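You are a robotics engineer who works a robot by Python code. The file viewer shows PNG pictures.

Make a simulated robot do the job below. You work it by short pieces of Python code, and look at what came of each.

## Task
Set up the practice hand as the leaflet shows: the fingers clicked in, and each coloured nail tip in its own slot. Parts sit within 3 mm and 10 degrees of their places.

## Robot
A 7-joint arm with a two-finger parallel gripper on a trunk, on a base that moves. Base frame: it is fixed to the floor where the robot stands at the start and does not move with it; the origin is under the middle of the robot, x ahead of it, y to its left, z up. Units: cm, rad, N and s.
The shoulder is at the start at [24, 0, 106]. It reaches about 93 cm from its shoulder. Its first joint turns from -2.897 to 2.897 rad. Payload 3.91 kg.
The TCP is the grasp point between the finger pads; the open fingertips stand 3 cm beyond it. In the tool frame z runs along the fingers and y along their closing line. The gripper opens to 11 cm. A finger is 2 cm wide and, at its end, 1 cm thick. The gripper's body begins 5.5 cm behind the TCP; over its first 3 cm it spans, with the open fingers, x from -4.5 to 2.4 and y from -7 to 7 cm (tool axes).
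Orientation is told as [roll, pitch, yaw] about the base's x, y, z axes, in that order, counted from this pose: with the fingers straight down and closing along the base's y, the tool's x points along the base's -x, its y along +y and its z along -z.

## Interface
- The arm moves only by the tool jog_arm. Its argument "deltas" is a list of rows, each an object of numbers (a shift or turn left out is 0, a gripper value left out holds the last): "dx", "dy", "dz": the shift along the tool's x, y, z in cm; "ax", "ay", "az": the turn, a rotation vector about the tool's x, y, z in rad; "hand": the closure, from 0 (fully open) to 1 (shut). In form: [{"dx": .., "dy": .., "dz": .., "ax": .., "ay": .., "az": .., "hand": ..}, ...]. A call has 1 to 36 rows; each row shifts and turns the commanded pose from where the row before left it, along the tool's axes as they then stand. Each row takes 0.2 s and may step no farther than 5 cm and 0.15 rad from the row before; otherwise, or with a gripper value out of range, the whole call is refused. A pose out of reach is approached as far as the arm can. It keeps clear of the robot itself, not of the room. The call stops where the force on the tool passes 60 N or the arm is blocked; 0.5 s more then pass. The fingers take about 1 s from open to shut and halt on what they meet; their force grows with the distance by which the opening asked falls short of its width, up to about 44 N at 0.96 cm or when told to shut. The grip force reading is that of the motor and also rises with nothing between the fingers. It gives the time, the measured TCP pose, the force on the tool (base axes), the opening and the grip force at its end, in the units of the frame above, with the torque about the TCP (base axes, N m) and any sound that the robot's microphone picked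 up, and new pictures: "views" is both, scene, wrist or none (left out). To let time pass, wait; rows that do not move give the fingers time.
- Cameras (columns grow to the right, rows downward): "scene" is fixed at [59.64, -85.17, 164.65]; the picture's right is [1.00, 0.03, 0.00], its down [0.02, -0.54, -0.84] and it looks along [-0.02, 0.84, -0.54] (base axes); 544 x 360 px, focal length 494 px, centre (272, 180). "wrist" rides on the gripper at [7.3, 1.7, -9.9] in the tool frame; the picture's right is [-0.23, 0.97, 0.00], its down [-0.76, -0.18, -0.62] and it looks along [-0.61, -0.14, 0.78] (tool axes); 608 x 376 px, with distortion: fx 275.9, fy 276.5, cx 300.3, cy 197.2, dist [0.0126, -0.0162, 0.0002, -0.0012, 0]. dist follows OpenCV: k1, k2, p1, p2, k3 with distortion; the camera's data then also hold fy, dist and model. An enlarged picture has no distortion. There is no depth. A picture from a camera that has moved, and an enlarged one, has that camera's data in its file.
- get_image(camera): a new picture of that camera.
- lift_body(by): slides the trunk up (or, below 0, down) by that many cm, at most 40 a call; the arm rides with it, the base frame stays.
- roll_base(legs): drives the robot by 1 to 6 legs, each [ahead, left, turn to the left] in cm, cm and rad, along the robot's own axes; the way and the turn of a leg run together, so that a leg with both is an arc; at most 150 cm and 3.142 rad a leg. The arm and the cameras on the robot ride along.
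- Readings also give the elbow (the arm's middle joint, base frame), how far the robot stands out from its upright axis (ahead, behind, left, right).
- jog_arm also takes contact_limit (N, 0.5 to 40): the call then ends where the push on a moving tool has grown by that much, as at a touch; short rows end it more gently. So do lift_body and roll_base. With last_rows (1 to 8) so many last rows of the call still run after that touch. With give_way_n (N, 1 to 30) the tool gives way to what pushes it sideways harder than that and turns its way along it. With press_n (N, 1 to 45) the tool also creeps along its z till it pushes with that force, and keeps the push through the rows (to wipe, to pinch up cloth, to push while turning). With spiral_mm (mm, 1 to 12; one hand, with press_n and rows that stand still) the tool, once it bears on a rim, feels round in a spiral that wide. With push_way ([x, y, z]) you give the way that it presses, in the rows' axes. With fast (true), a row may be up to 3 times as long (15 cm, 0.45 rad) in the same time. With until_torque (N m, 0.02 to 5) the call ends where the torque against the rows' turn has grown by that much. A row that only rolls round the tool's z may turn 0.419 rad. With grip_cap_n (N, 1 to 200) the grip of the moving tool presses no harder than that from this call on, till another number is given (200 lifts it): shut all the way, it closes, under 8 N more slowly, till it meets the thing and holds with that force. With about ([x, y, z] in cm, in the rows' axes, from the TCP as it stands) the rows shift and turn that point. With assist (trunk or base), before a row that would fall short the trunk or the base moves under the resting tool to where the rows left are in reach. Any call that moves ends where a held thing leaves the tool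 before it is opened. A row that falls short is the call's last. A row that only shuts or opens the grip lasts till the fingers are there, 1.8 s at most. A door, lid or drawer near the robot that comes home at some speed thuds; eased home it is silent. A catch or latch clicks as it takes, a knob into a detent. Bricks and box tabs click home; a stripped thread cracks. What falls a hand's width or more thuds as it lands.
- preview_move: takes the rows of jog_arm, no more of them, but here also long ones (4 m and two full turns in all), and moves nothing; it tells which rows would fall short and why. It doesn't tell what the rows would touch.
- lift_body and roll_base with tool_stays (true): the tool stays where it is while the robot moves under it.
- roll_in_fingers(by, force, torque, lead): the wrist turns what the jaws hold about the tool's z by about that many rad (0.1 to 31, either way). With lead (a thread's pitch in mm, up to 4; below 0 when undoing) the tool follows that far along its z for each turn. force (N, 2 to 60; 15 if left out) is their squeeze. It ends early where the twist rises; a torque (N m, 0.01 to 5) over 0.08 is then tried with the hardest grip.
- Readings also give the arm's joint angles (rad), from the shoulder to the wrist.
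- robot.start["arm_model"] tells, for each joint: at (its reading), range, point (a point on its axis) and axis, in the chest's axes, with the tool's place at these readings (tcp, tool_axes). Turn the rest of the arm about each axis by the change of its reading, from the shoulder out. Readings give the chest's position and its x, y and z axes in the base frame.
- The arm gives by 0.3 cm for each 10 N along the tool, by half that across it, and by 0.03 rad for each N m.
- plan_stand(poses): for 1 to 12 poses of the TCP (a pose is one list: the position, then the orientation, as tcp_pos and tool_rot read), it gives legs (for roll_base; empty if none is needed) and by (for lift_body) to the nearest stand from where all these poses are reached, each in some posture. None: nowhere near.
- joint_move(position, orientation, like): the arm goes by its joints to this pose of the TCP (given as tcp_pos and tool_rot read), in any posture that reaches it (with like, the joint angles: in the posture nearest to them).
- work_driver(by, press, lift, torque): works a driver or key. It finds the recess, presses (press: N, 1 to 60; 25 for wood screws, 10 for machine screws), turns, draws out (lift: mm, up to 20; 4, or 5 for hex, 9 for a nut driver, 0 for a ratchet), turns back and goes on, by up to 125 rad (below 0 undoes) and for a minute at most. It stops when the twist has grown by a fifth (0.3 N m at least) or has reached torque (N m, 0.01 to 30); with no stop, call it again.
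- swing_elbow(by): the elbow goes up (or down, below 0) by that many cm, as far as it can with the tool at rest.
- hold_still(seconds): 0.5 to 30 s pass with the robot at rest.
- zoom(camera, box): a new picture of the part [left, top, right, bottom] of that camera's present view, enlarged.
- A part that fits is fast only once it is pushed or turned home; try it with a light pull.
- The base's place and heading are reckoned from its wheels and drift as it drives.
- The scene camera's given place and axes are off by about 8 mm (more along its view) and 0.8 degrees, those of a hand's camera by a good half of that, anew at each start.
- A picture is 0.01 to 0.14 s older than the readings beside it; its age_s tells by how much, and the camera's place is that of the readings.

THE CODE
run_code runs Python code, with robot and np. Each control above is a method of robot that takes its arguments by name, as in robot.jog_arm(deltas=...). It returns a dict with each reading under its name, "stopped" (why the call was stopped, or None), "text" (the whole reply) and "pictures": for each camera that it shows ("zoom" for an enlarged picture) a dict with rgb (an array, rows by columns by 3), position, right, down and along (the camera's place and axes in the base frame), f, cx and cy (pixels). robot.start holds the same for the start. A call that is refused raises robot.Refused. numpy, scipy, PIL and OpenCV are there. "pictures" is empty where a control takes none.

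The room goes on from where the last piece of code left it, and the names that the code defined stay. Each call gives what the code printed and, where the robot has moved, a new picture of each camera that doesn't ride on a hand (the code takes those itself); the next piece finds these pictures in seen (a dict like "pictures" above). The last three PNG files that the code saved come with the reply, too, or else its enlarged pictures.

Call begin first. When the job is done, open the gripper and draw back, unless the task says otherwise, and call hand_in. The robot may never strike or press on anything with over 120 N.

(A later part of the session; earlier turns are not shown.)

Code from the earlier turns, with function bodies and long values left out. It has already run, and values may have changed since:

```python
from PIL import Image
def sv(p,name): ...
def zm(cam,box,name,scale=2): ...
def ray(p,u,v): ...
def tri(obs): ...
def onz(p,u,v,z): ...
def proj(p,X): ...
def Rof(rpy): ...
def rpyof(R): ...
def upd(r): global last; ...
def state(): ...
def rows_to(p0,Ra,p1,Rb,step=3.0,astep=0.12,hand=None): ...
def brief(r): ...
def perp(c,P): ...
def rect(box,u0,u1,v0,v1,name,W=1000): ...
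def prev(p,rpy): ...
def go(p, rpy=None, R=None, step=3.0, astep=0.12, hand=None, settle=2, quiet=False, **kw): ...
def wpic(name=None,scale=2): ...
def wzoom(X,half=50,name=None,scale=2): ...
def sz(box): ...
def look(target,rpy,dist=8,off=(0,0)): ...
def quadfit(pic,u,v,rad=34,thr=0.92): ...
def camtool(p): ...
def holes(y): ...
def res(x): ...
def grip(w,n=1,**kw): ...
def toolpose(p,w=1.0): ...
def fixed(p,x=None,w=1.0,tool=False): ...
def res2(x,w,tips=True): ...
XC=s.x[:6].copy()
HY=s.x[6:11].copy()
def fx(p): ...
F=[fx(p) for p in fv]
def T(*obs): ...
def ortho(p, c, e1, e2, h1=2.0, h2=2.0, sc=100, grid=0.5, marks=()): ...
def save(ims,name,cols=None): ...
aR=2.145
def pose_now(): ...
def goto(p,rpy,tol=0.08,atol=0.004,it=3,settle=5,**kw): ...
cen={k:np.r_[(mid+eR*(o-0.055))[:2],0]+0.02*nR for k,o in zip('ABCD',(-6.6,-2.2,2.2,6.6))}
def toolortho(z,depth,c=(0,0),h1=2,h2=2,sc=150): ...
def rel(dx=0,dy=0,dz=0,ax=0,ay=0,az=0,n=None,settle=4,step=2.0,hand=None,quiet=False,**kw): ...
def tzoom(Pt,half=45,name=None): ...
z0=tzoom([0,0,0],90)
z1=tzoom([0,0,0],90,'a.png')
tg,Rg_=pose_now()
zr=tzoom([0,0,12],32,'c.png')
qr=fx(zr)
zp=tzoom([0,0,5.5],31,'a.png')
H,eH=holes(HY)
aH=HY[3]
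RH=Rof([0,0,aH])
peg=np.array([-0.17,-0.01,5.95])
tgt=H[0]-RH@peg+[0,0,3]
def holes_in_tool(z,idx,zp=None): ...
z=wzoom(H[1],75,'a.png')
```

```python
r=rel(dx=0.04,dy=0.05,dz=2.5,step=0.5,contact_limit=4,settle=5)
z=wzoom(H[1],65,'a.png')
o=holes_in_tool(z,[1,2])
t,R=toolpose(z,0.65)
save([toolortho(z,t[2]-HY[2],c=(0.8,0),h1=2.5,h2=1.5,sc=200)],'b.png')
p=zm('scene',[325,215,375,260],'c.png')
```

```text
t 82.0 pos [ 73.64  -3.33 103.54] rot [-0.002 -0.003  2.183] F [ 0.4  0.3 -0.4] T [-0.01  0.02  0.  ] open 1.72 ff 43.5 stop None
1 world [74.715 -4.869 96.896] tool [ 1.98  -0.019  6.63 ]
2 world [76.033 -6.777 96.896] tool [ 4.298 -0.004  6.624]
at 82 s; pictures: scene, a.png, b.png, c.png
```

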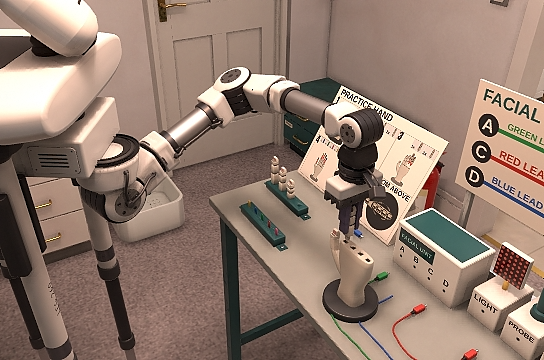

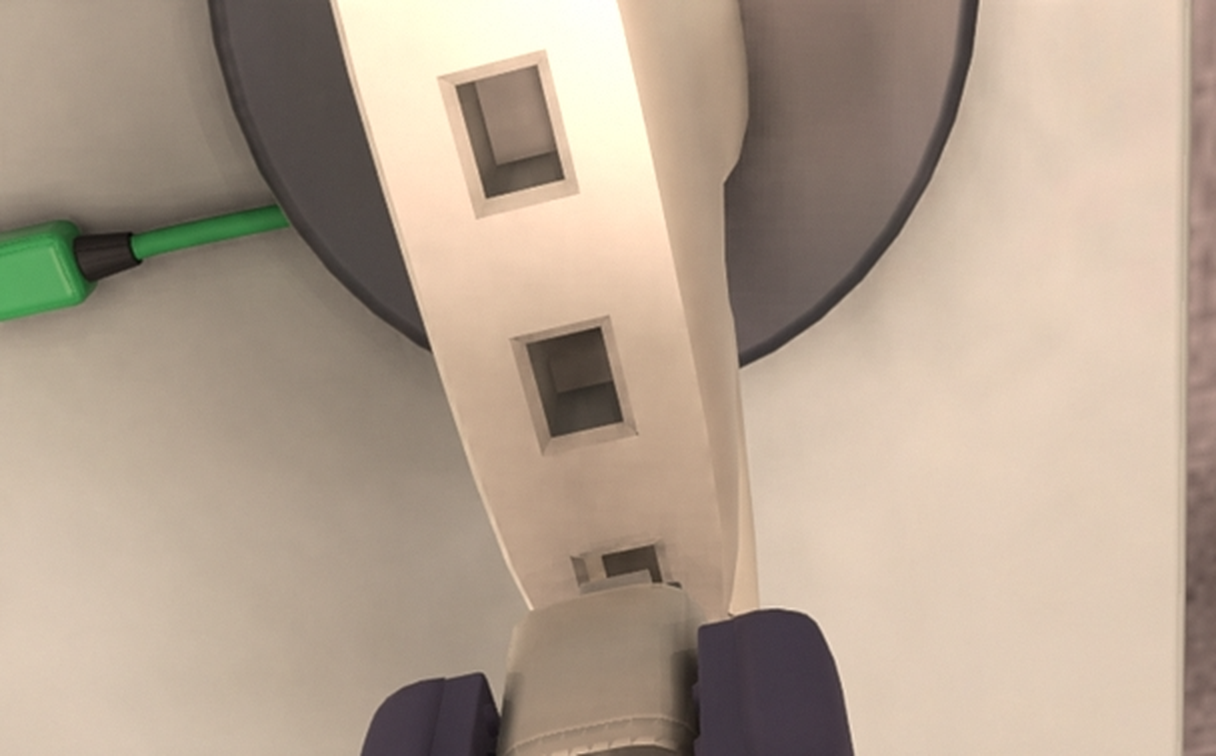

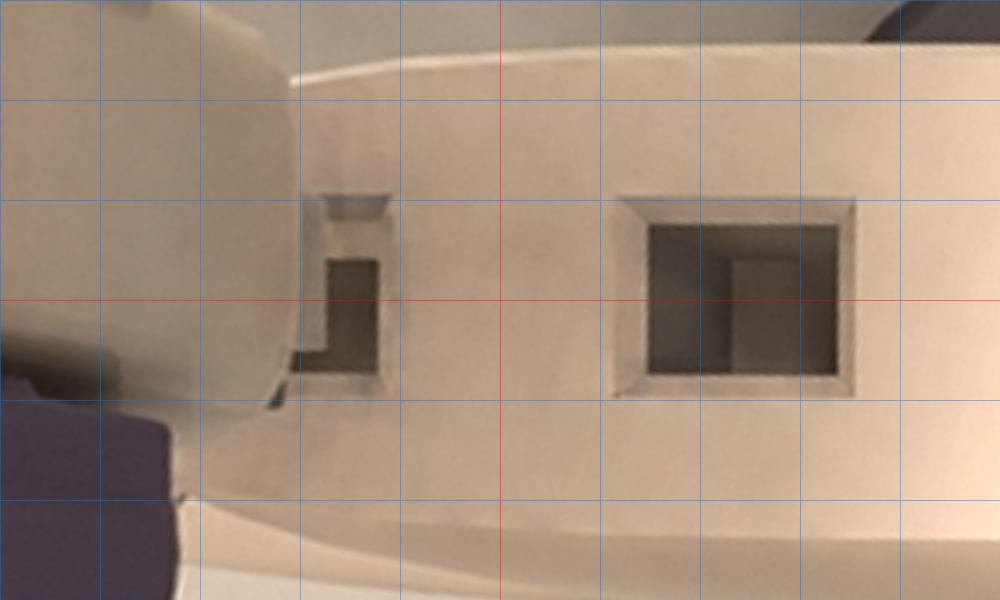

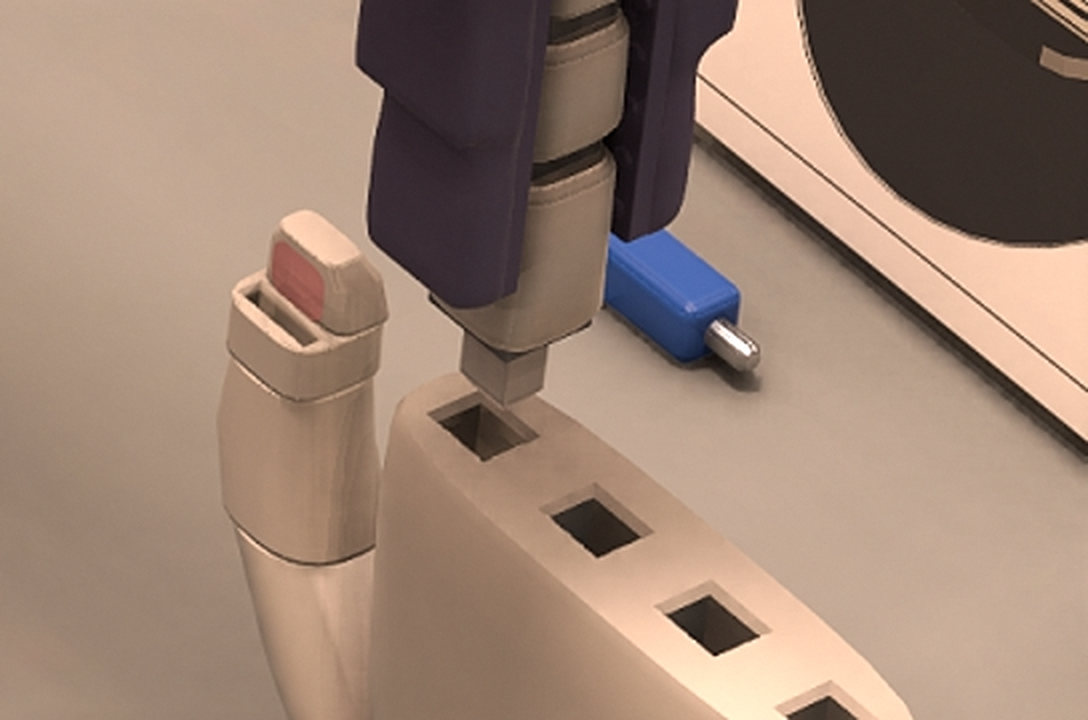

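```python
ps=p
# scene: outer rim corners of sockets 0,1 in the 2x picture
t,R=toolpose(z,0.65)
qw=fx(z)
Hw=[t+R@o[1]-(o[2]-o[1])@R.T, t+R@o[1], t+R@o[2]]
def cornersW(h,a=0.6,b=0.5): 
    n=np.array([-eH[1],eH[0],0]);return [h+a*eH+b*n,h+a*eH-b*n,h-a*eH-b*n,h-a*eH+b*n]
obs=[(cornersW(Hw[0])[0],(427,417)),(cornersW(Hw[0])[2],(540,436)),(cornersW(Hw[1])[0],(541,512)),(cornersW(Hw[1])[1],(597,483)),(cornersW(Hw[1])[2],(655,533)),(cornersW(Hw[2])[0],(656,609)),(cornersW(Hw[2])[1],(713,581)),(cornersW(Hw[2])[2],(773,632))]
dd=np.array([np.array(uv)/2-proj(ps,X) for X,uv in obs]);print(dd)
ps2=dict(ps);ps2['cx']+=dd[:,0].mean();ps2['cy']+=dd[:,1].mean()
qp=fixed(zp,XC,tool=True)
def tool2world(q,t,R):
    w=dict(q);w['position']=t+R@q['position']
    for k in('right','down','along'):w[k]=R@q[k]
    return w
qpw=tool2world(qp,t,R)
for a,b in [((505,403),(666,283)),((543,388),(523,312))]:
    X,e=tri([(ps2,a[0]/2,a[1]/2),(qpw,b[0]/2,b[1]/2)]);print(R.T@(X-t),e)
im=Image.fromarray(np.asarray(ps['rgb']).astype(np.uint8)).crop((200,150,320,250)).resize((1200,1000),Image.BICUBIC);im.save('a.png')
```

```text
[[ -8.832  31.568]
 [-10.525  29.971]
 [ -8.854  31.65 ]
 [ -9.824  30.592]
 [-11.175  30.701]
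 [-10.193  31.221]
 [-10.861  31.093]
 [-12.186  30.904]]
[0.465 0.395 5.464] [0.008, 0.008]
[ 0.418 -0.321  5.571] [0.001, 0.001]
at 82 s; pictures: a.png
```

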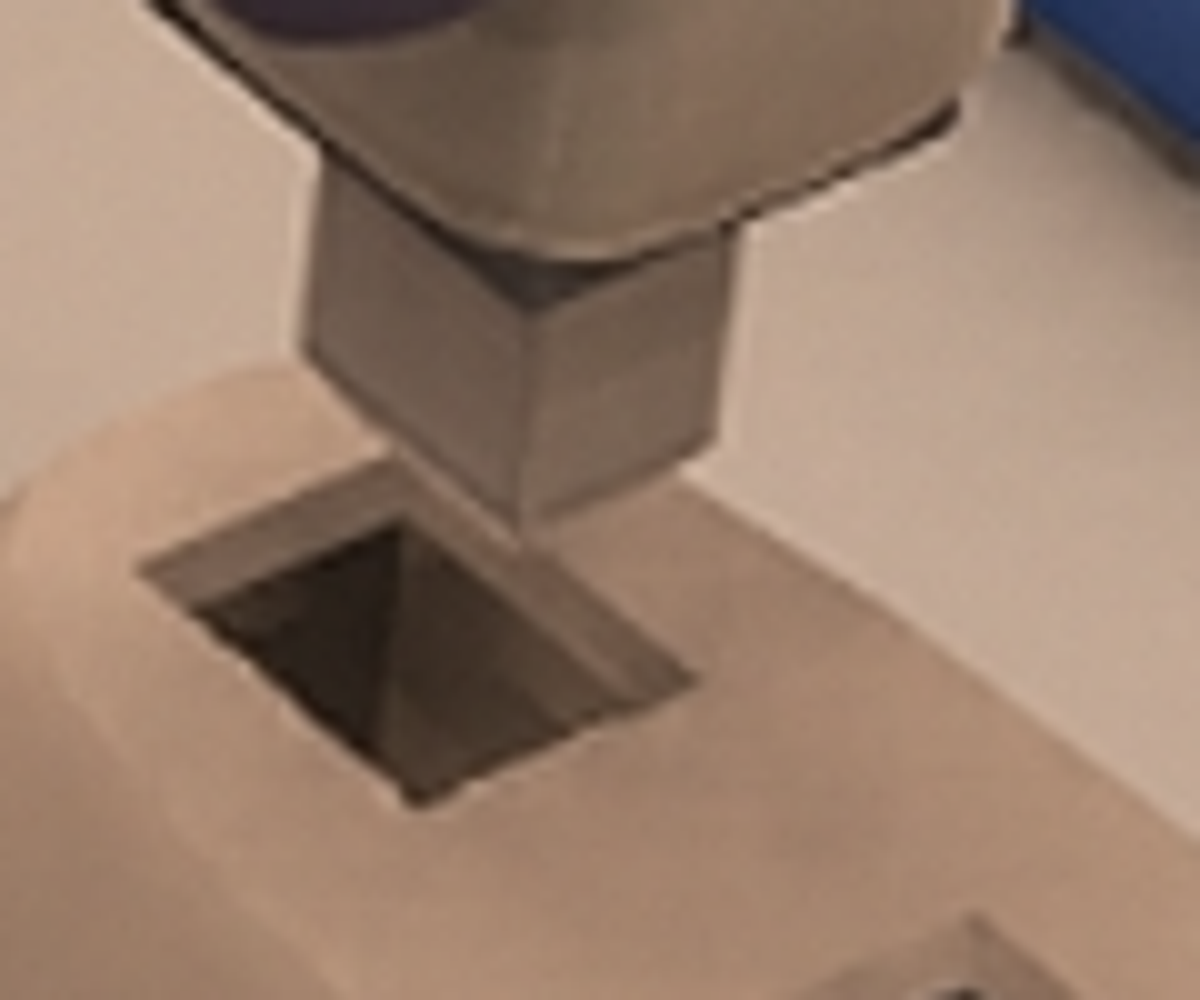

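```python
peg=np.array([-0.03,0.03,5.55])
r=rel(dx=-0.30,dy=-0.06,dz=0.75,step=0.3,contact_limit=4,settle=5)
z=wzoom(H[1],65)
o=holes_in_tool(z,[1,2])
t,R=toolpose(z,0.65)
save([toolortho(z,t[2]-HY[2],c=(0.8,0),h1=2.5,h2=1.5,sc=200)],'b.png')
p=zm('scene',[325,215,375,260],'c.png')
```

```text
t 83.8 pos [ 73.45  -3.1  102.91] rot [-0.002 -0.002  2.183] F [ 0.8 -0.3 -1. ] T [ 0.03 -0.02  0.01] open 1.72 ff 43.2 stop None
1 none
2 world [76.022 -6.798 96.896] tool [4.507 0.097 5.982]
at 84 s; pictures: scene, b.png, c.png
```

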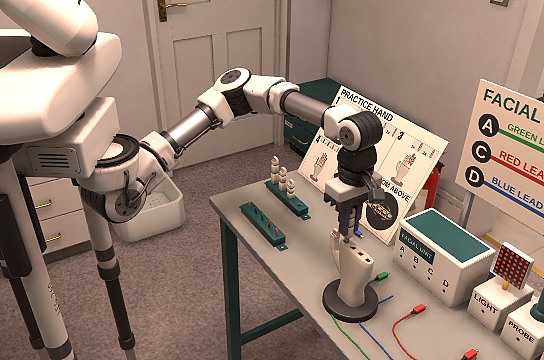

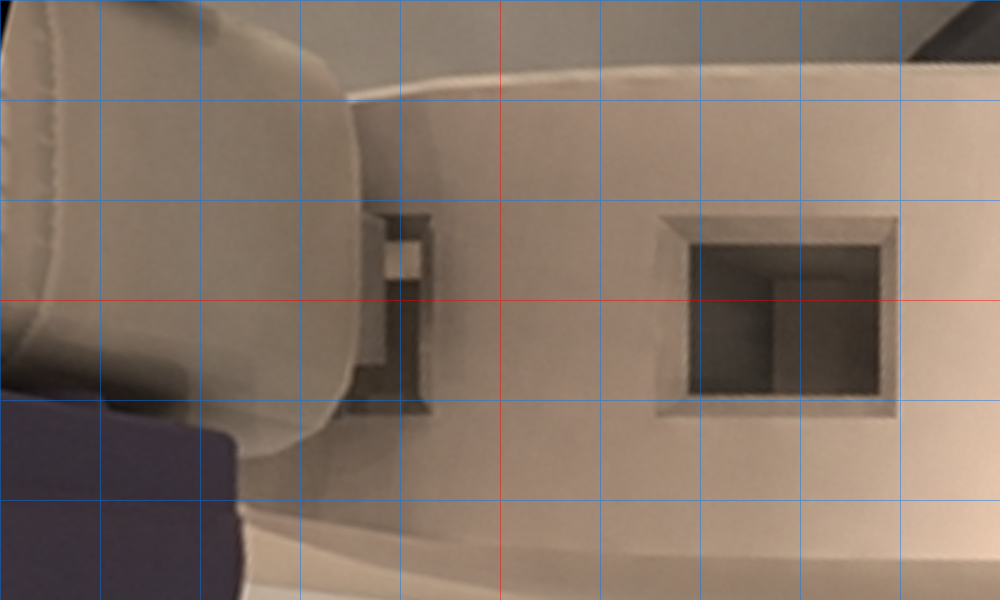

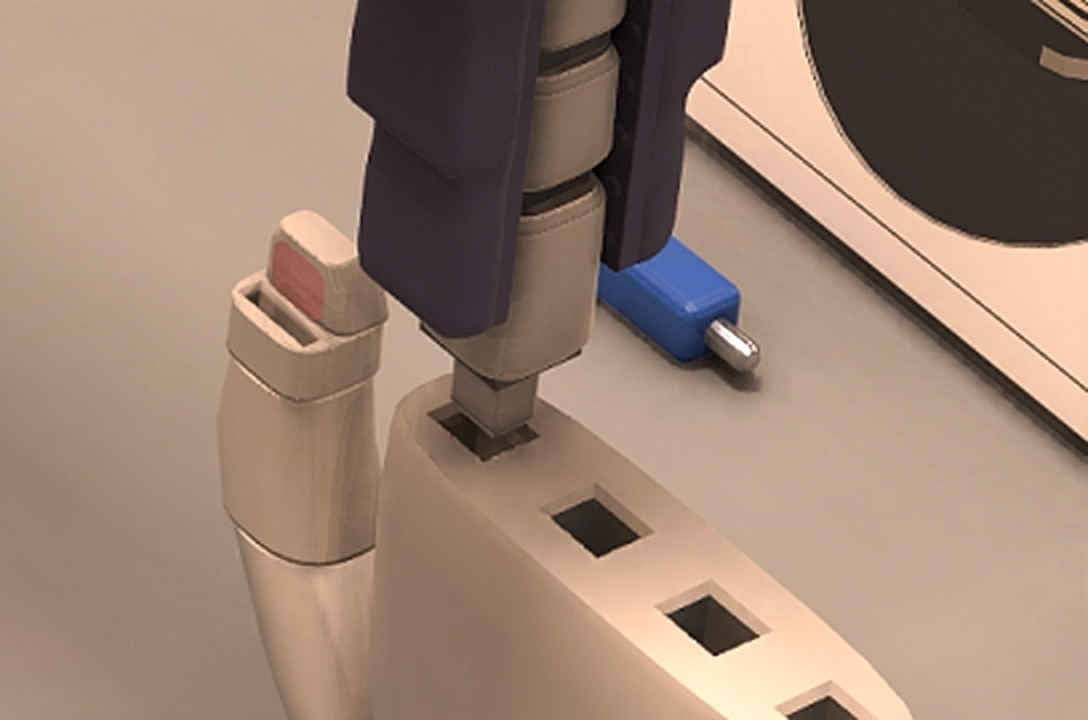

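```python
r=rel(dx=-0.10,dy=0.04,dz=0.1,n=1,settle=3,contact_limit=4)
r=rel(dz=1.6,step=0.15,contact_limit=5,settle=3);print(r['text'])
p=zm('scene',[325,215,375,260],'c.png')
```

```text
t 84.8 pos [ 73.45  -2.96 102.71] rot [-0.002 -0.002  2.183] F [-0.6  0.1 -0.3] T [ 0.02 -0.03 -0.02] open 1.72 ff 42.8 stop None
t 87.6 pos [ 73.47  -3.06 101.56] rot [-0.002 -0.002  2.183] F [0.6 0.3 0.1] T [-0.04 -0.02 -0.02] open 1.72 ff 43.3 stop stopped in row 11: the force on the tool changed by as much as was asked; the commanded pose now lies on the row's line, as far along as the tool got
['heard: snap']
t: 87.6
tcp_pos: [73.47, -3.06, 101.56]
tool_rot: [-0.002, -0.002, 2.183]
wrist_force: [0.6, 0.3, 0.1]
torque: [-0.04, -0.02, -0.02]
opening: 1.72
finger_force: 43.3
joint angles: [-0.857, 1.936, 1.464, 1.73, 1.196, 1.614, 0.059]
elbow: [48.44, 23.1, 119.4]
joints allow a turn about the tool's z of: [2.967, -3.142]
trunk travel left (down, up): [-57.4, 10.8]
robot x, y, heading: [-0.14, 0.31, 0.001]
stands out: [79.4, 34.0, 34.0, 34.0]
chest position: [14.07, 0.08, 105.97]
chest axes: [[1.0, 0.0, 0.0], [0.0, 1.0, 0.0], [0.0, 0.0, 1.0]]
heard: snap
stopped in row 11: the force on the tool changed by as much as was asked; the commanded pose now lies on the row's line, as far along as the tool got
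at 88 s; pictures: scene, c.png
```

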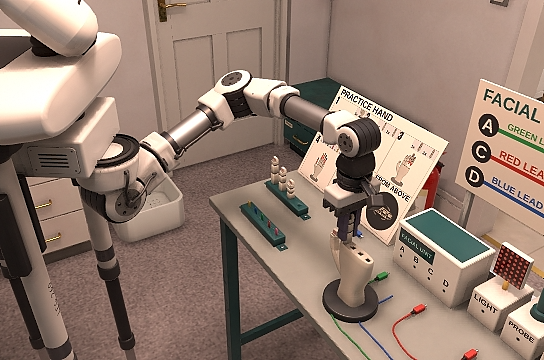

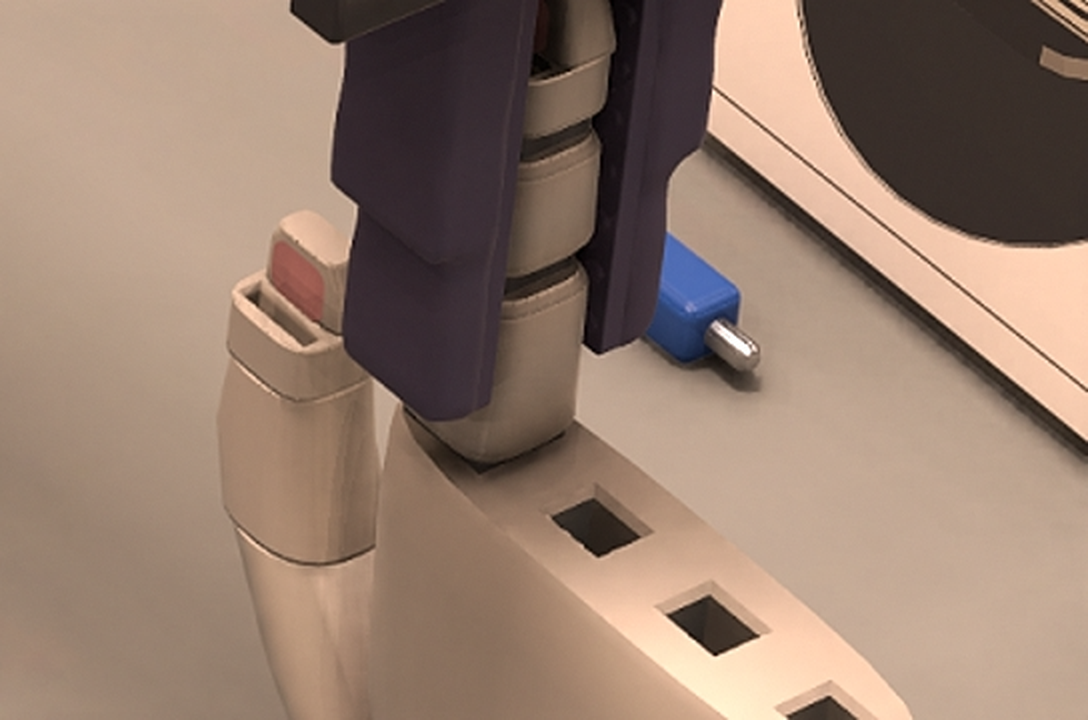

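```python
r=rel(dz=0.5,step=0.08,contact_limit=8,settle=3)
r=upd(robot.hold_still(seconds=0.5));brief(r)
r=rel(dz=-0.5,step=0.05,contact_limit=2.5,settle=3)
r=upd(robot.hold_still(seconds=0.5));brief(r);print(r['mean force'])
p=zm('scene',[325,215,375,260],'c.png')
```

```text
t 89.5 pos [ 73.47  -3.05 101.56] rot [0.001 0.001 2.181] F [ 0.7 -2.5  1.2] T [-0.12 -0.05  0.02] open 1.72 ff 42.4 stop stopped in row 7: the force on the tool changed by as much as was asked; the commanded pose now lies on the row's line, as far along as the tool got
t 90.0 pos [ 73.47  -3.05 101.56] rot [0.001 0.001 2.181] F [ 0.8 -2.7 -0.4] T [-0.06 -0.05  0.  ] open 1.72 ff 43.2 stop None
t 91.5 pos [ 73.46  -3.03 101.56] rot [0.001 0.001 2.179] F [-0.9 -3.2  0.2] T [-0.07 -0.03 -0.07] open 1.72 ff 42.7 stop stopped in row 5: the force on the tool changed by as much as was asked; the commanded pose now lies on the row's line, as far along as the tool got
t 92.0 pos [ 73.46  -3.03 101.56] rot [0.001 0.001 2.179] F [-0.4 -2.3  0.2] T [-0.07 -0.02 -0.09] open 1.72 ff 43.1 stop None
[0.35, -3.27, 0.55]
at 92 s; pictures: scene, c.png
```

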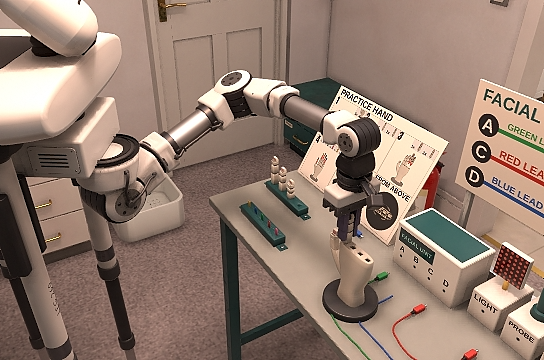

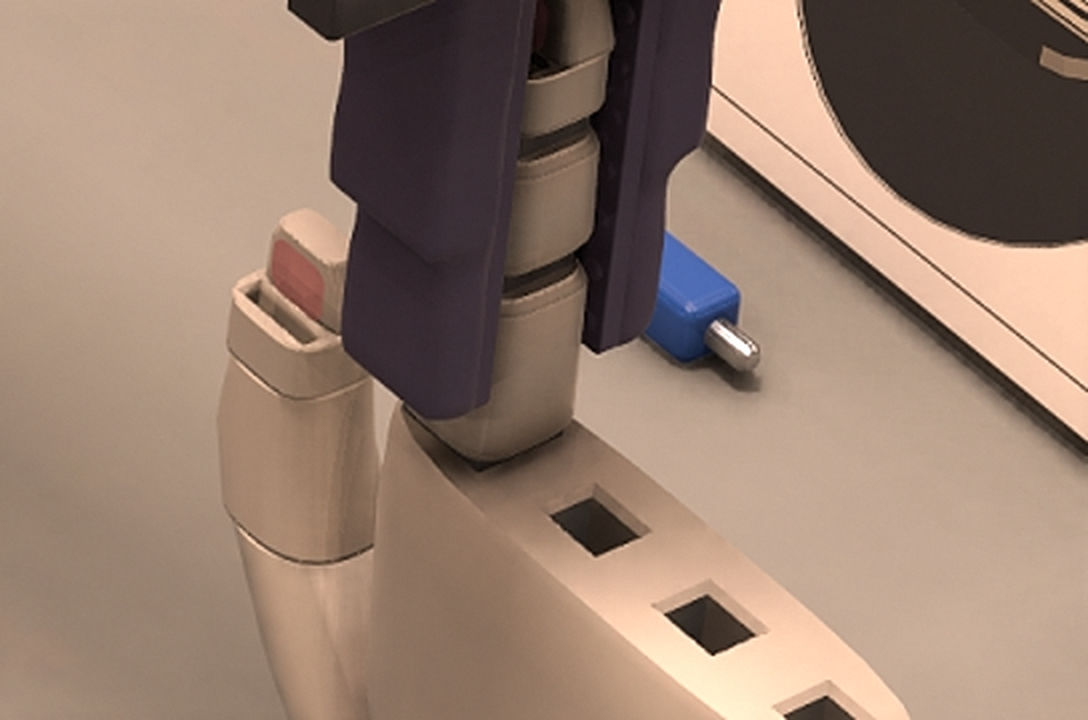

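```python
r=grip(4.5,2);brief(r)
r=rel(dz=-8,step=1,contact_limit=6)
z=wzoom(H[1],90,'a.png')
o=holes_in_tool(z,[1,2,3])
r=go([*cen['D'][:2],110],[0,0,aR],settle=1)
r=go([*cen['D'][:2],99],[0,0,aR],settle=3)
r=go([*cen['D'][:2],97.2],[0,0,aR],settle=5,step=0.5)
z=wzoom([*cen['D'][:2],91.7],35,'b.png')
t,R=toolpose(z,0.65);print(t)
save([toolortho(z,t[2]-91.75)],'c.png')
zD=z
```

```text
t 93.4 pos [ 73.5   -2.87 101.47] rot [0.001 0.001 2.179] F [-0.5 -0.7 -0.2] T [ 0.05 -0.03 -0.03] open 4.5 ff 0.0 stop None
t 97.6 pos [ 73.44  -3.01 109.45] rot [0.    0.001 2.179] F [-0.8  0.4 -0.1] T [-0.02 -0.01  0.  ] open 4.5 ff 0.0 stop None
1 none
2 world [76.01  -6.824 96.896] tool [ 4.66   0.099 12.574]
3 none
t 101.6 pos [ 56.87  39.38 110.02] rot [0.    0.001 2.146] F [-0.4 -0.7 -0.5] T [ 0.    0.01 -0.02] open 4.5 ff 0.1 stop None
t 103.0 pos [57.37 39.17 99.13] rot [0.    0.001 2.146] F [-0.2 -0.2 -0.4] T [-0.01 -0.01  0.02] open 4.5 ff 0.0 stop None
t 104.9 pos [57.07 38.95 97.16] rot [0.    0.001 2.146] F [ 0.7 -0.3 -1. ] T [ 0.   -0.01  0.01] open 4.5 ff 0.0 stop None
[57.095 38.979 97.169]
at 105 s; pictures: scene, a.png, b.png, c.png
```

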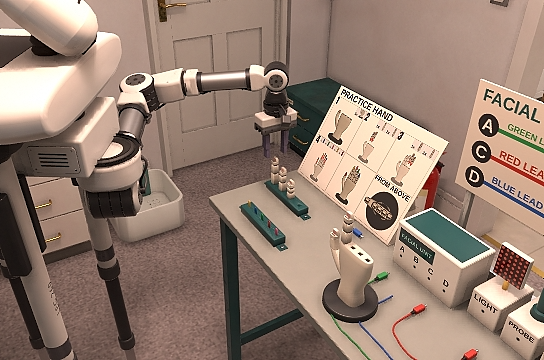

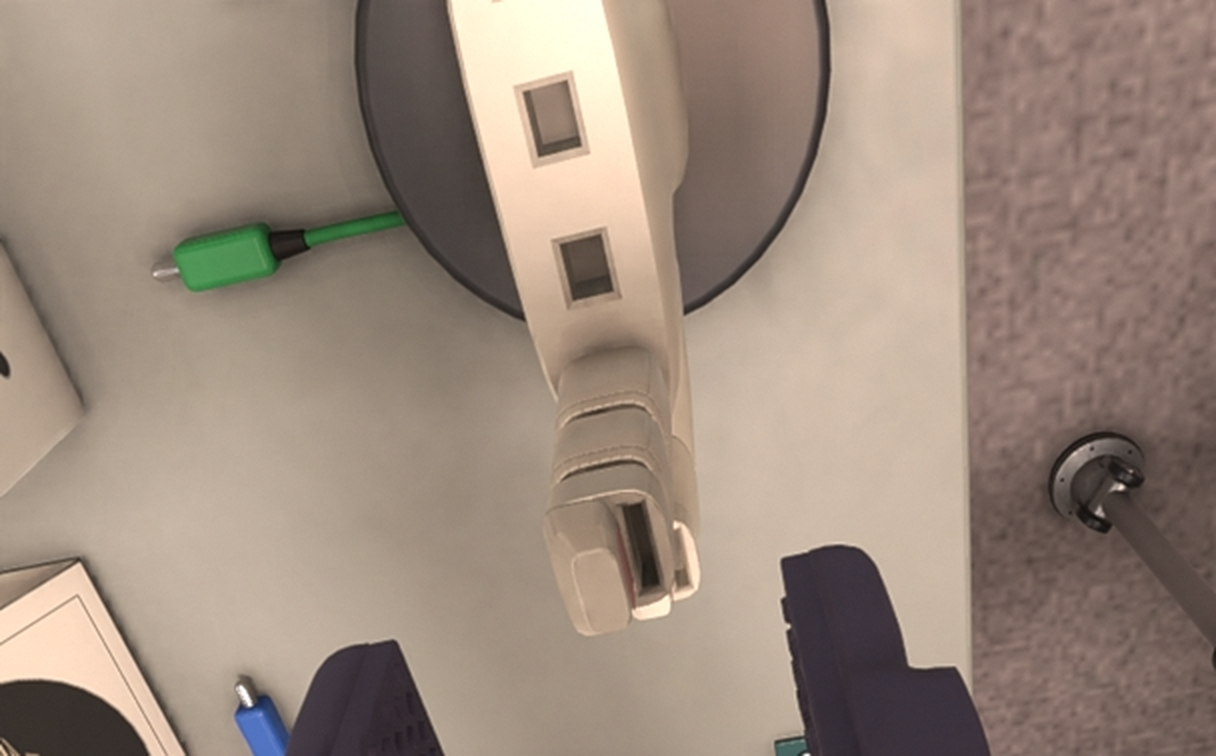

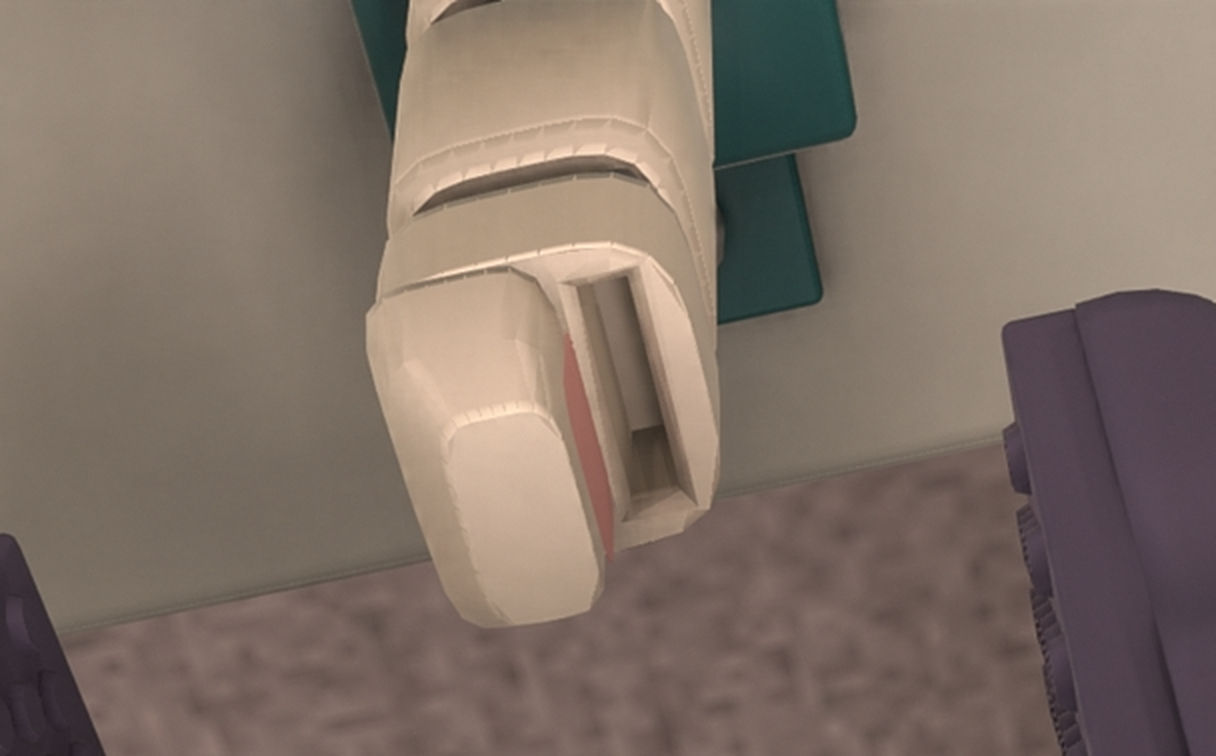

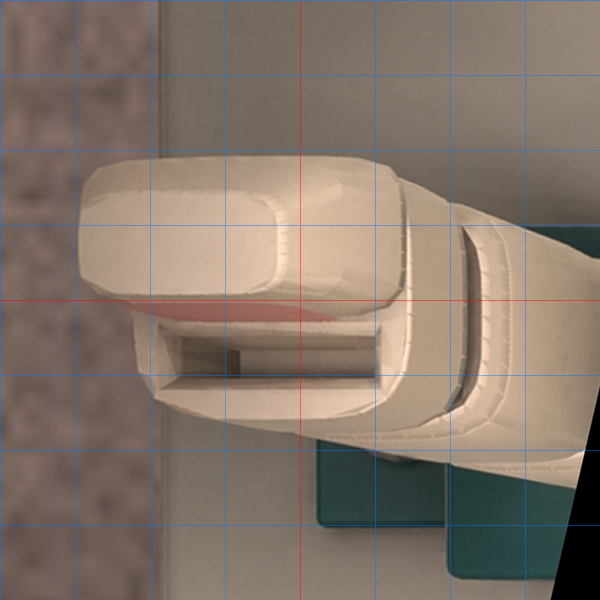

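```python
print(T((F[1],909,592),(fx(zD),630,391)))
r=rel(dx=-0.2,dy=-0.12,dz=8.1,contact_limit=6)
t,R=pose_now();print(t,rpyof(R),R.T@(cen['D']-t))
z0=tzoom([0,0,1],90,'a.png')
save([toolortho(z0,t[2]-91.8),toolortho(z0,t[2]-84.1)],'b.png')
```

```text
(array([56.798, 38.595, 92.369]), [0.011, 0.011])
t 109.1 pos [57.1  39.13 89.04] rot [0.    0.001 2.146] F [-0.3  0.5  0.4] T [-0.01 -0.02  0.01] open 4.5 ff 0.1 stop None
[57.096 39.146 89.064] [0.    0.002 2.145] [-0.154 -0.074 89.063]
at 109 s; pictures: scene, a.png, b.png
```

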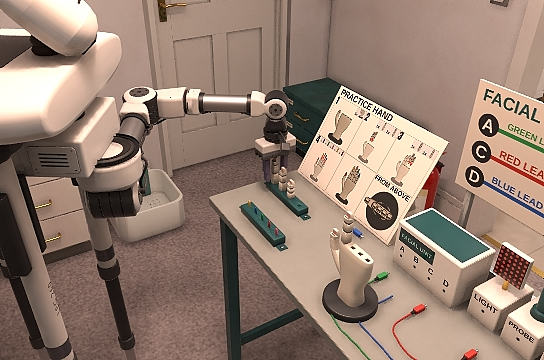

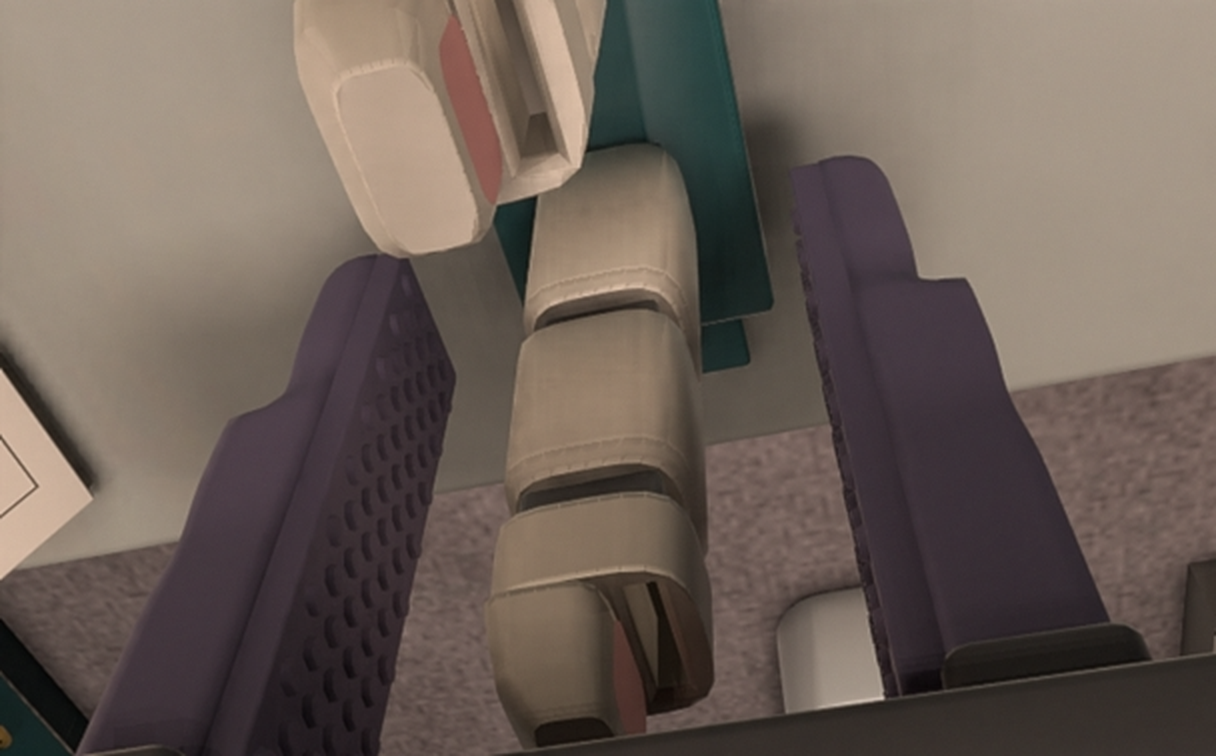

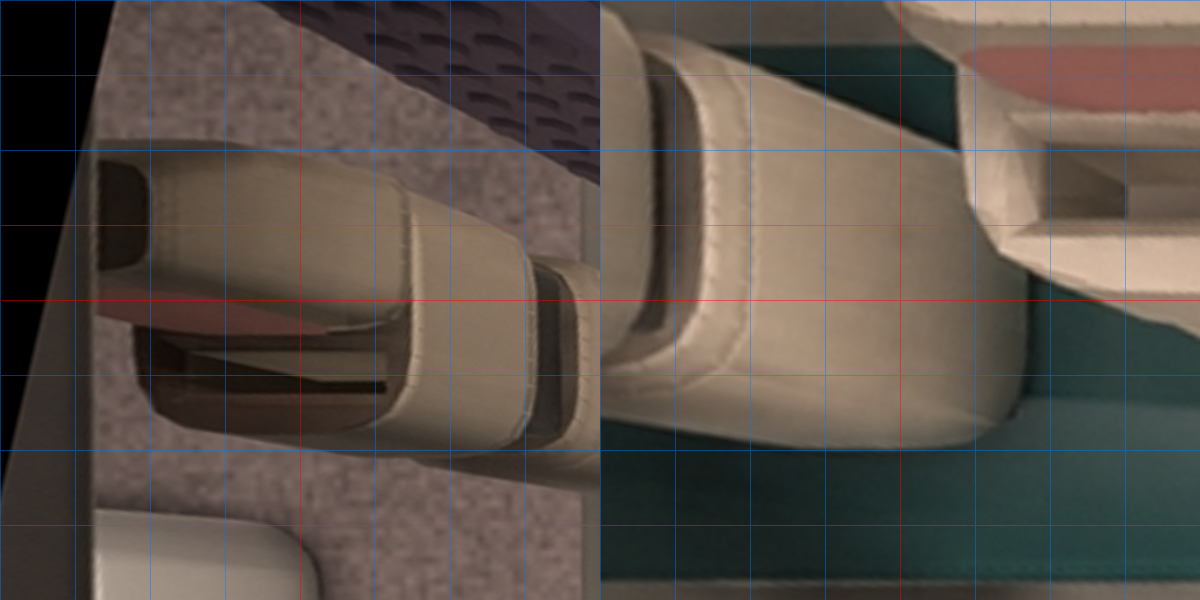

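```python
def pickup():
    global tg
    r=upd(robot.jog_arm(deltas=[{'hand':1.0}]+[{}]*3,grip_cap_n=15));brief(r)
    r=upd(robot.jog_arm(deltas=[{'hand':1.0}]+[{}]*3,grip_cap_n=200));brief(r);print(r['mean force'])
    tg,Rg_=pose_now();print(tg,rpyof(Rg_))
    r=rel(dz=-3,step=0.5,contact_limit=15)
    if r['stopped']: return r
    r=rel(dz=-8,step=2)
    return r
r=pickup()
zp=tzoom([0,0,5.5],31)
pd_=tg[2]-83.95+0.83;print('peg depth',pd_)
save([toolortho(zp,pd_,h1=1.5,h2=1.5,sc=200)],'b.png')
z2=tzoom([0,0,1],100,'a.png')
```

```text
t 112.1 pos [57.11 39.13 89.04] rot [0.    0.    2.146] F [0.5 0.1 0.4] T [0.   0.01 0.02] open 1.77 ff 12.7 stop None
t 113.0 pos [57.1  39.13 89.04] rot [0.    0.    2.146] F [ 0.4 -0.2  0.2] T [ 0.01  0.01 -0.01] open 1.73 ff 43.0 stop None
[-0.38, -0.02, 0.32]
[57.114 39.15  89.023] [-0.     0.001  2.145]
t 115.2 pos [57.06 39.38 92.01] rot [0.    0.    2.146] F [ 0.2  0.1 -0.2] T [-0.01  0.   -0.01] open 1.73 ff 43.1 stop None
t 116.9 pos [ 57.14  39.23 100.11] rot [0.    0.    2.146] F [-0.2 -0.2 -1.1] T [ 0.    0.01 -0.02] open 1.73 ff 43.1 stop None
peg depth 5.902961809261983
at 117 s; pictures: scene, b.png, a.png
```

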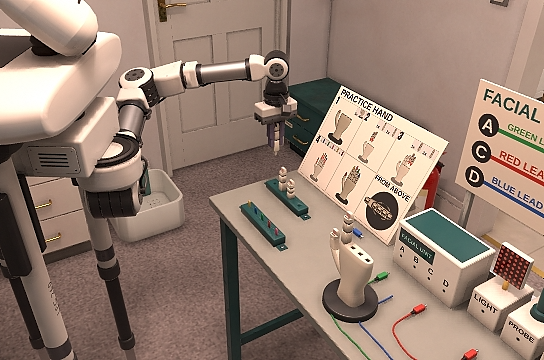

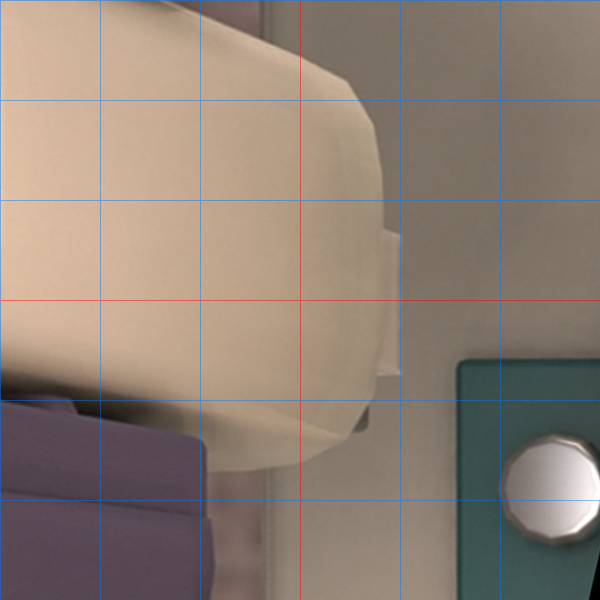

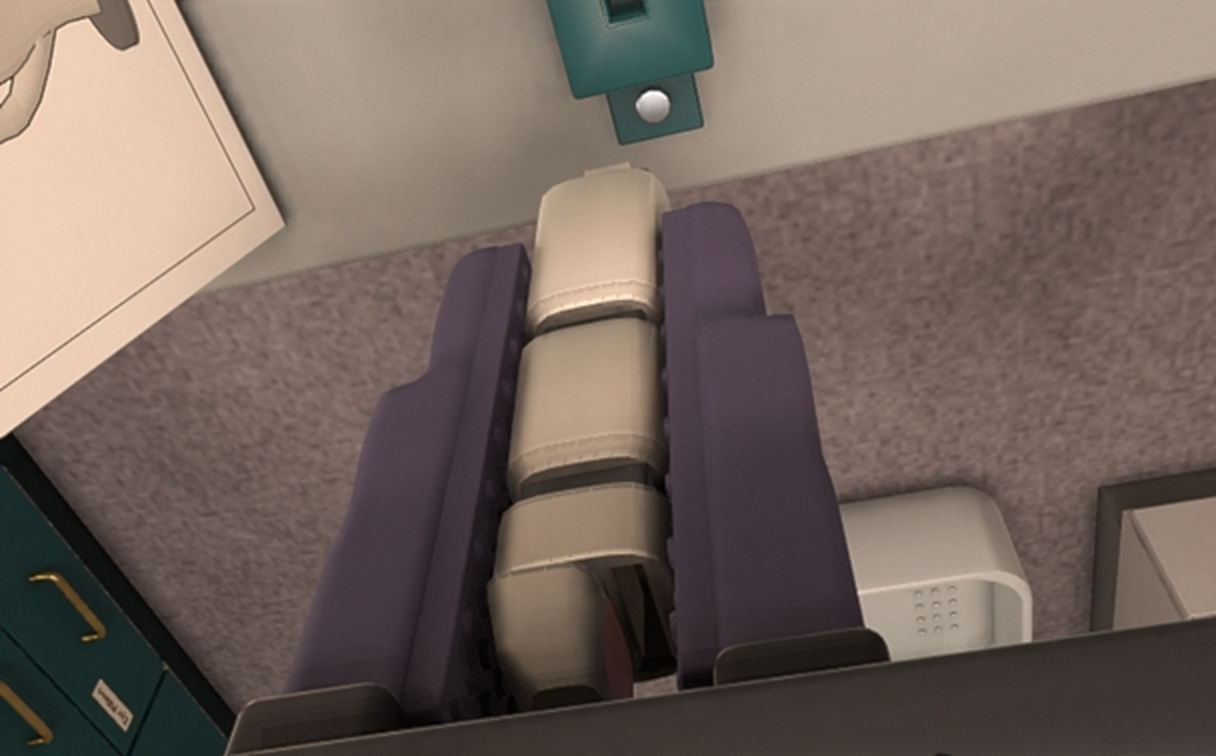

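```python
def holes_in_tool(z,idx,pr=True):
    q=fx(z);t,R=toolpose(z,0.65);out={}
    for k in idx:
        u,v=proj(q,H[k])
        rad=int(np.linalg.norm(proj(q,H[k]+0.95*eH)-[u,v]))+3
        d=None
        for f_ in (1,0.9,1.1):
            for thr in (0.92,0.88,0.84):
                d=quadfit(z,u,v,rad=int(rad*f_),thr=thr)
                if d is not None:break
            if d is not None:break
        if d is None: print(k,'none');continue
        X=onz(q,*d[1],HY[2]);out[k]=R.T@(X-t)
        if pr:print(k,'world',X,'tool',out[k])
    return out
peg=np.array([0.03,0.02,5.9])
r=go([57.1,39.2,114],[0,0,aH],settle=1)
tgt=H[1]-RH@peg+RH[:,0]*0.5
r=go([tgt[0],tgt[1],114],[0,0,aH],settle=3)
r=go([tgt[0],tgt[1],112.5],[0,0,aH],settle=5,step=0.5)
z=wzoom(H[1],80,'a.png')
o=holes_in_tool(z,[1,2,3])
```

```text
t 118.5 pos [ 56.94  39.3  113.7 ] rot [0.002 0.001 2.175] F [0.  0.9 0.5] T [-0.03  0.06 -0.04] open 1.73 ff 42.9 stop None
t 122.5 pos [ 75.08  -5.23 114.05] rot [ 0.    -0.002  2.175] F [ 0.5 -0.4 -1. ] T [ 0.02 -0.02  0.01] open 1.73 ff 43.0 stop None
t 124.4 pos [ 75.18  -5.32 112.52] rot [ 0.001 -0.002  2.175] F [-0.3 -0.5  0. ] T [ 0.04  0.01 -0.03] open 1.73 ff 43.4 stop None
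1 world [74.678 -4.791 96.896] tool [-0.711  0.143 15.686]
2 world [75.987 -6.702 96.896] tool [ 1.605  0.15  15.682]
3 world [77.298 -8.621 96.896] tool [ 3.929  0.16  15.678]
at 124 s; pictures: scene, a.png
```

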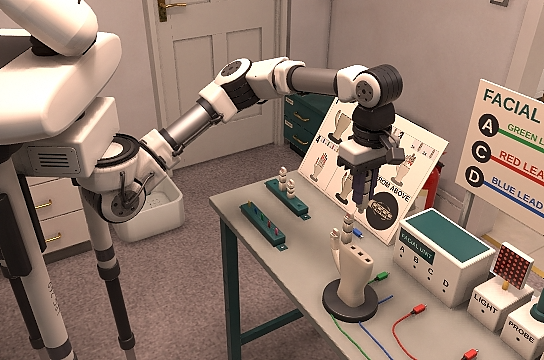

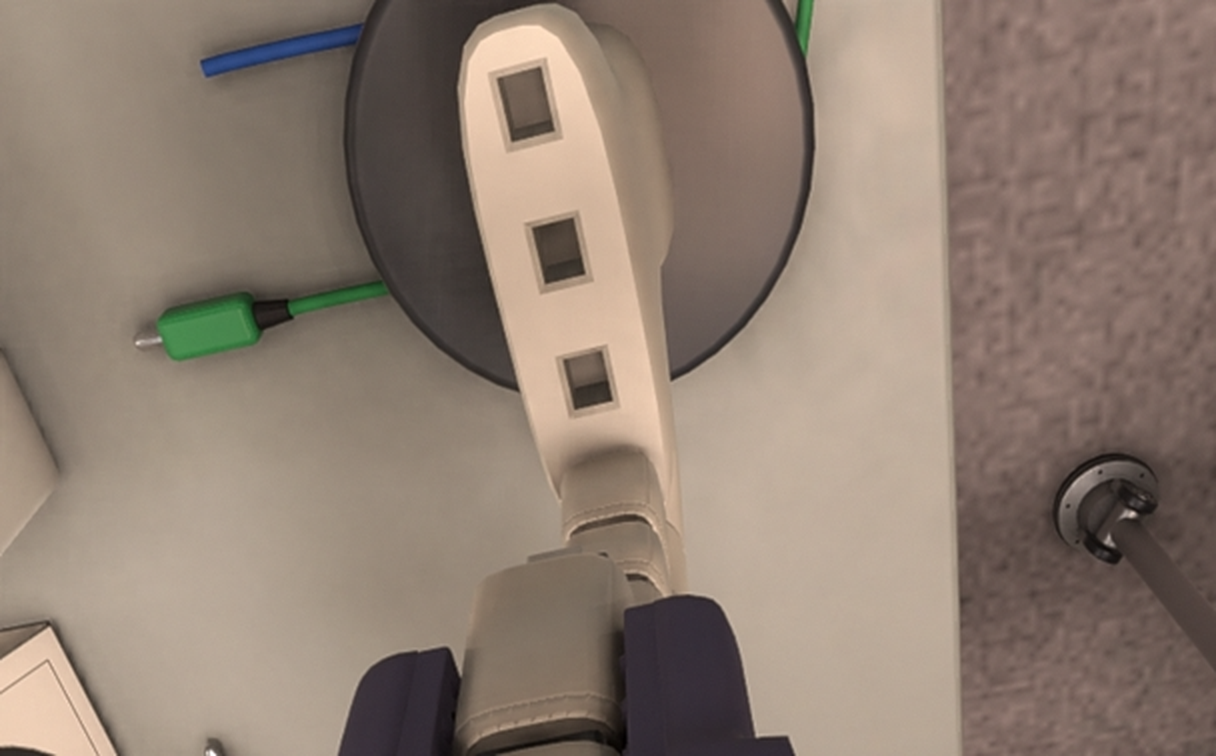

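```python
def measure(k,idx,name='b.png',scene=True):
    z=wzoom((H[k]+H[min(k+1,3)])/2,55)
    o=holes_in_tool(z,idx)
    t,R=toolpose(z,0.65)
    save([toolortho(z,t[2]-HY[2],c=(1.0,0),h1=2.5,h2=1.5,sc=200)],name)
    if scene: p=zm('scene',[328,215,378,262],'c.png')
    est=[o[j]-(j-k)*HY[4]*(R.T@(-eH)) for j in o]
    if est: 
        e=np.mean(est,0)-peg;print('socket - peg',e);return e
    print('depth',t[2]-HY[2])
r=rel(dx=-0.4,dy=0.1,dz=8.6,step=0.5,contact_limit=3,settle=5)
e=measure(1,[2])
```

```text
t 129.2 pos [ 74.91  -5.1  104.06] rot [ 0.001 -0.002  2.175] F [ 0.9  0.1 -0.1] T [ 0.   -0.01  0.01] open 1.73 ff 42.8 stop None
2 world [76.083 -6.726 96.896] tool [1.953 0.012 7.175]
socket - peg [-0.391 -0.006  1.28 ]
at 129 s; pictures: scene, b.png, c.png
```

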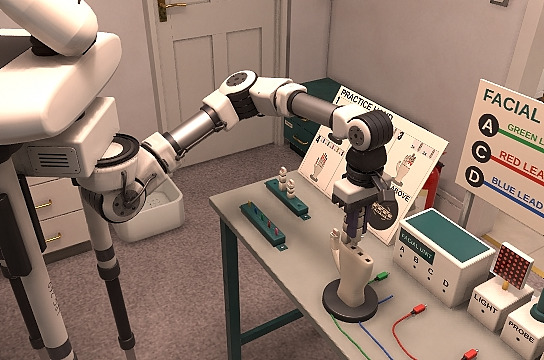

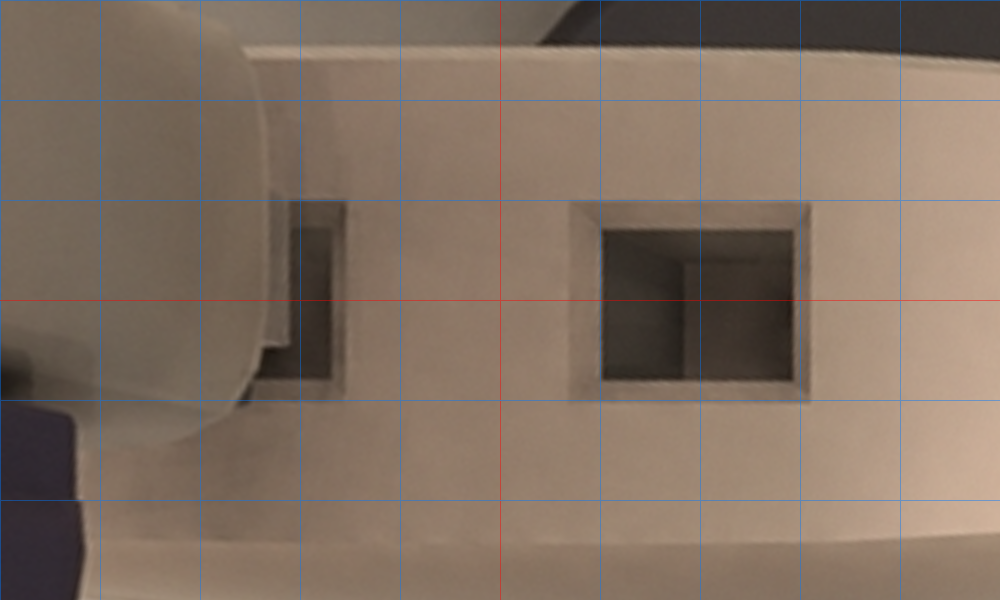

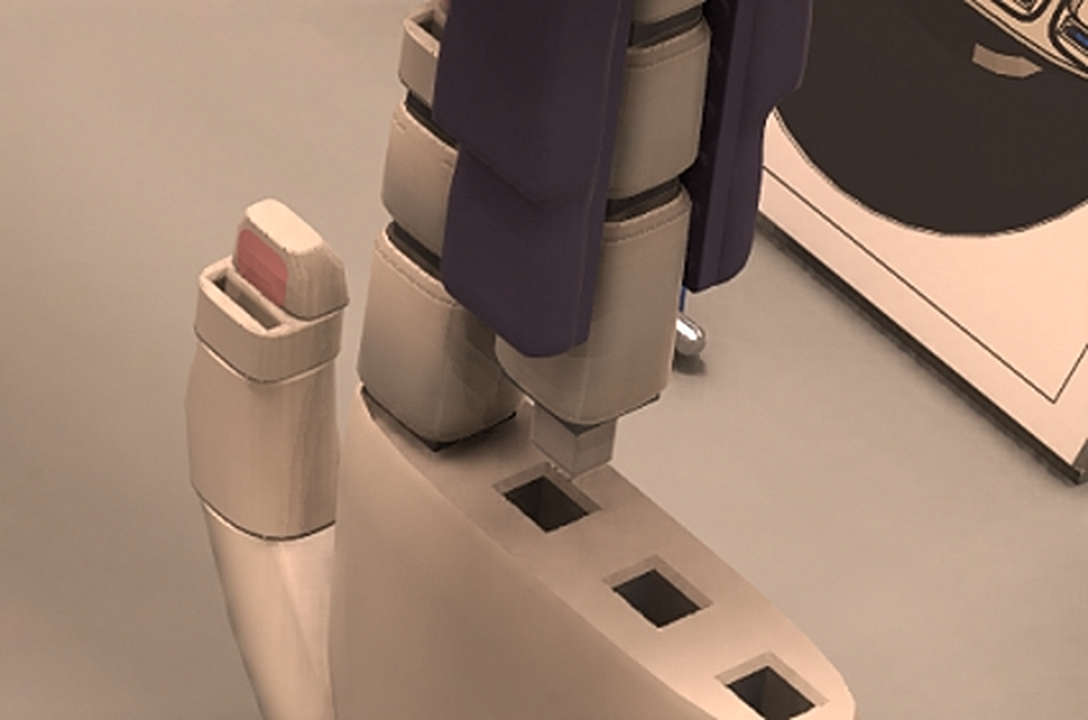

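```python
r=rel(dx=e[0],dy=e[1],dz=e[2]-0.35,step=0.3,contact_limit=3,settle=5)
e=measure(1,[2])
```

```text
t 131.2 pos [ 74.72  -4.86 102.98] rot [ 0.001 -0.002  2.175] F [-0.3  0.2 -0.7] T [-0.04 -0.02  0.  ] open 1.73 ff 42.7 stop None
2 world [76.038 -6.844 96.896] tool [2.474 0.034 6.059]
socket - peg [0.13  0.015 0.163]
at 131 s; pictures: scene, b.png, c.png
```

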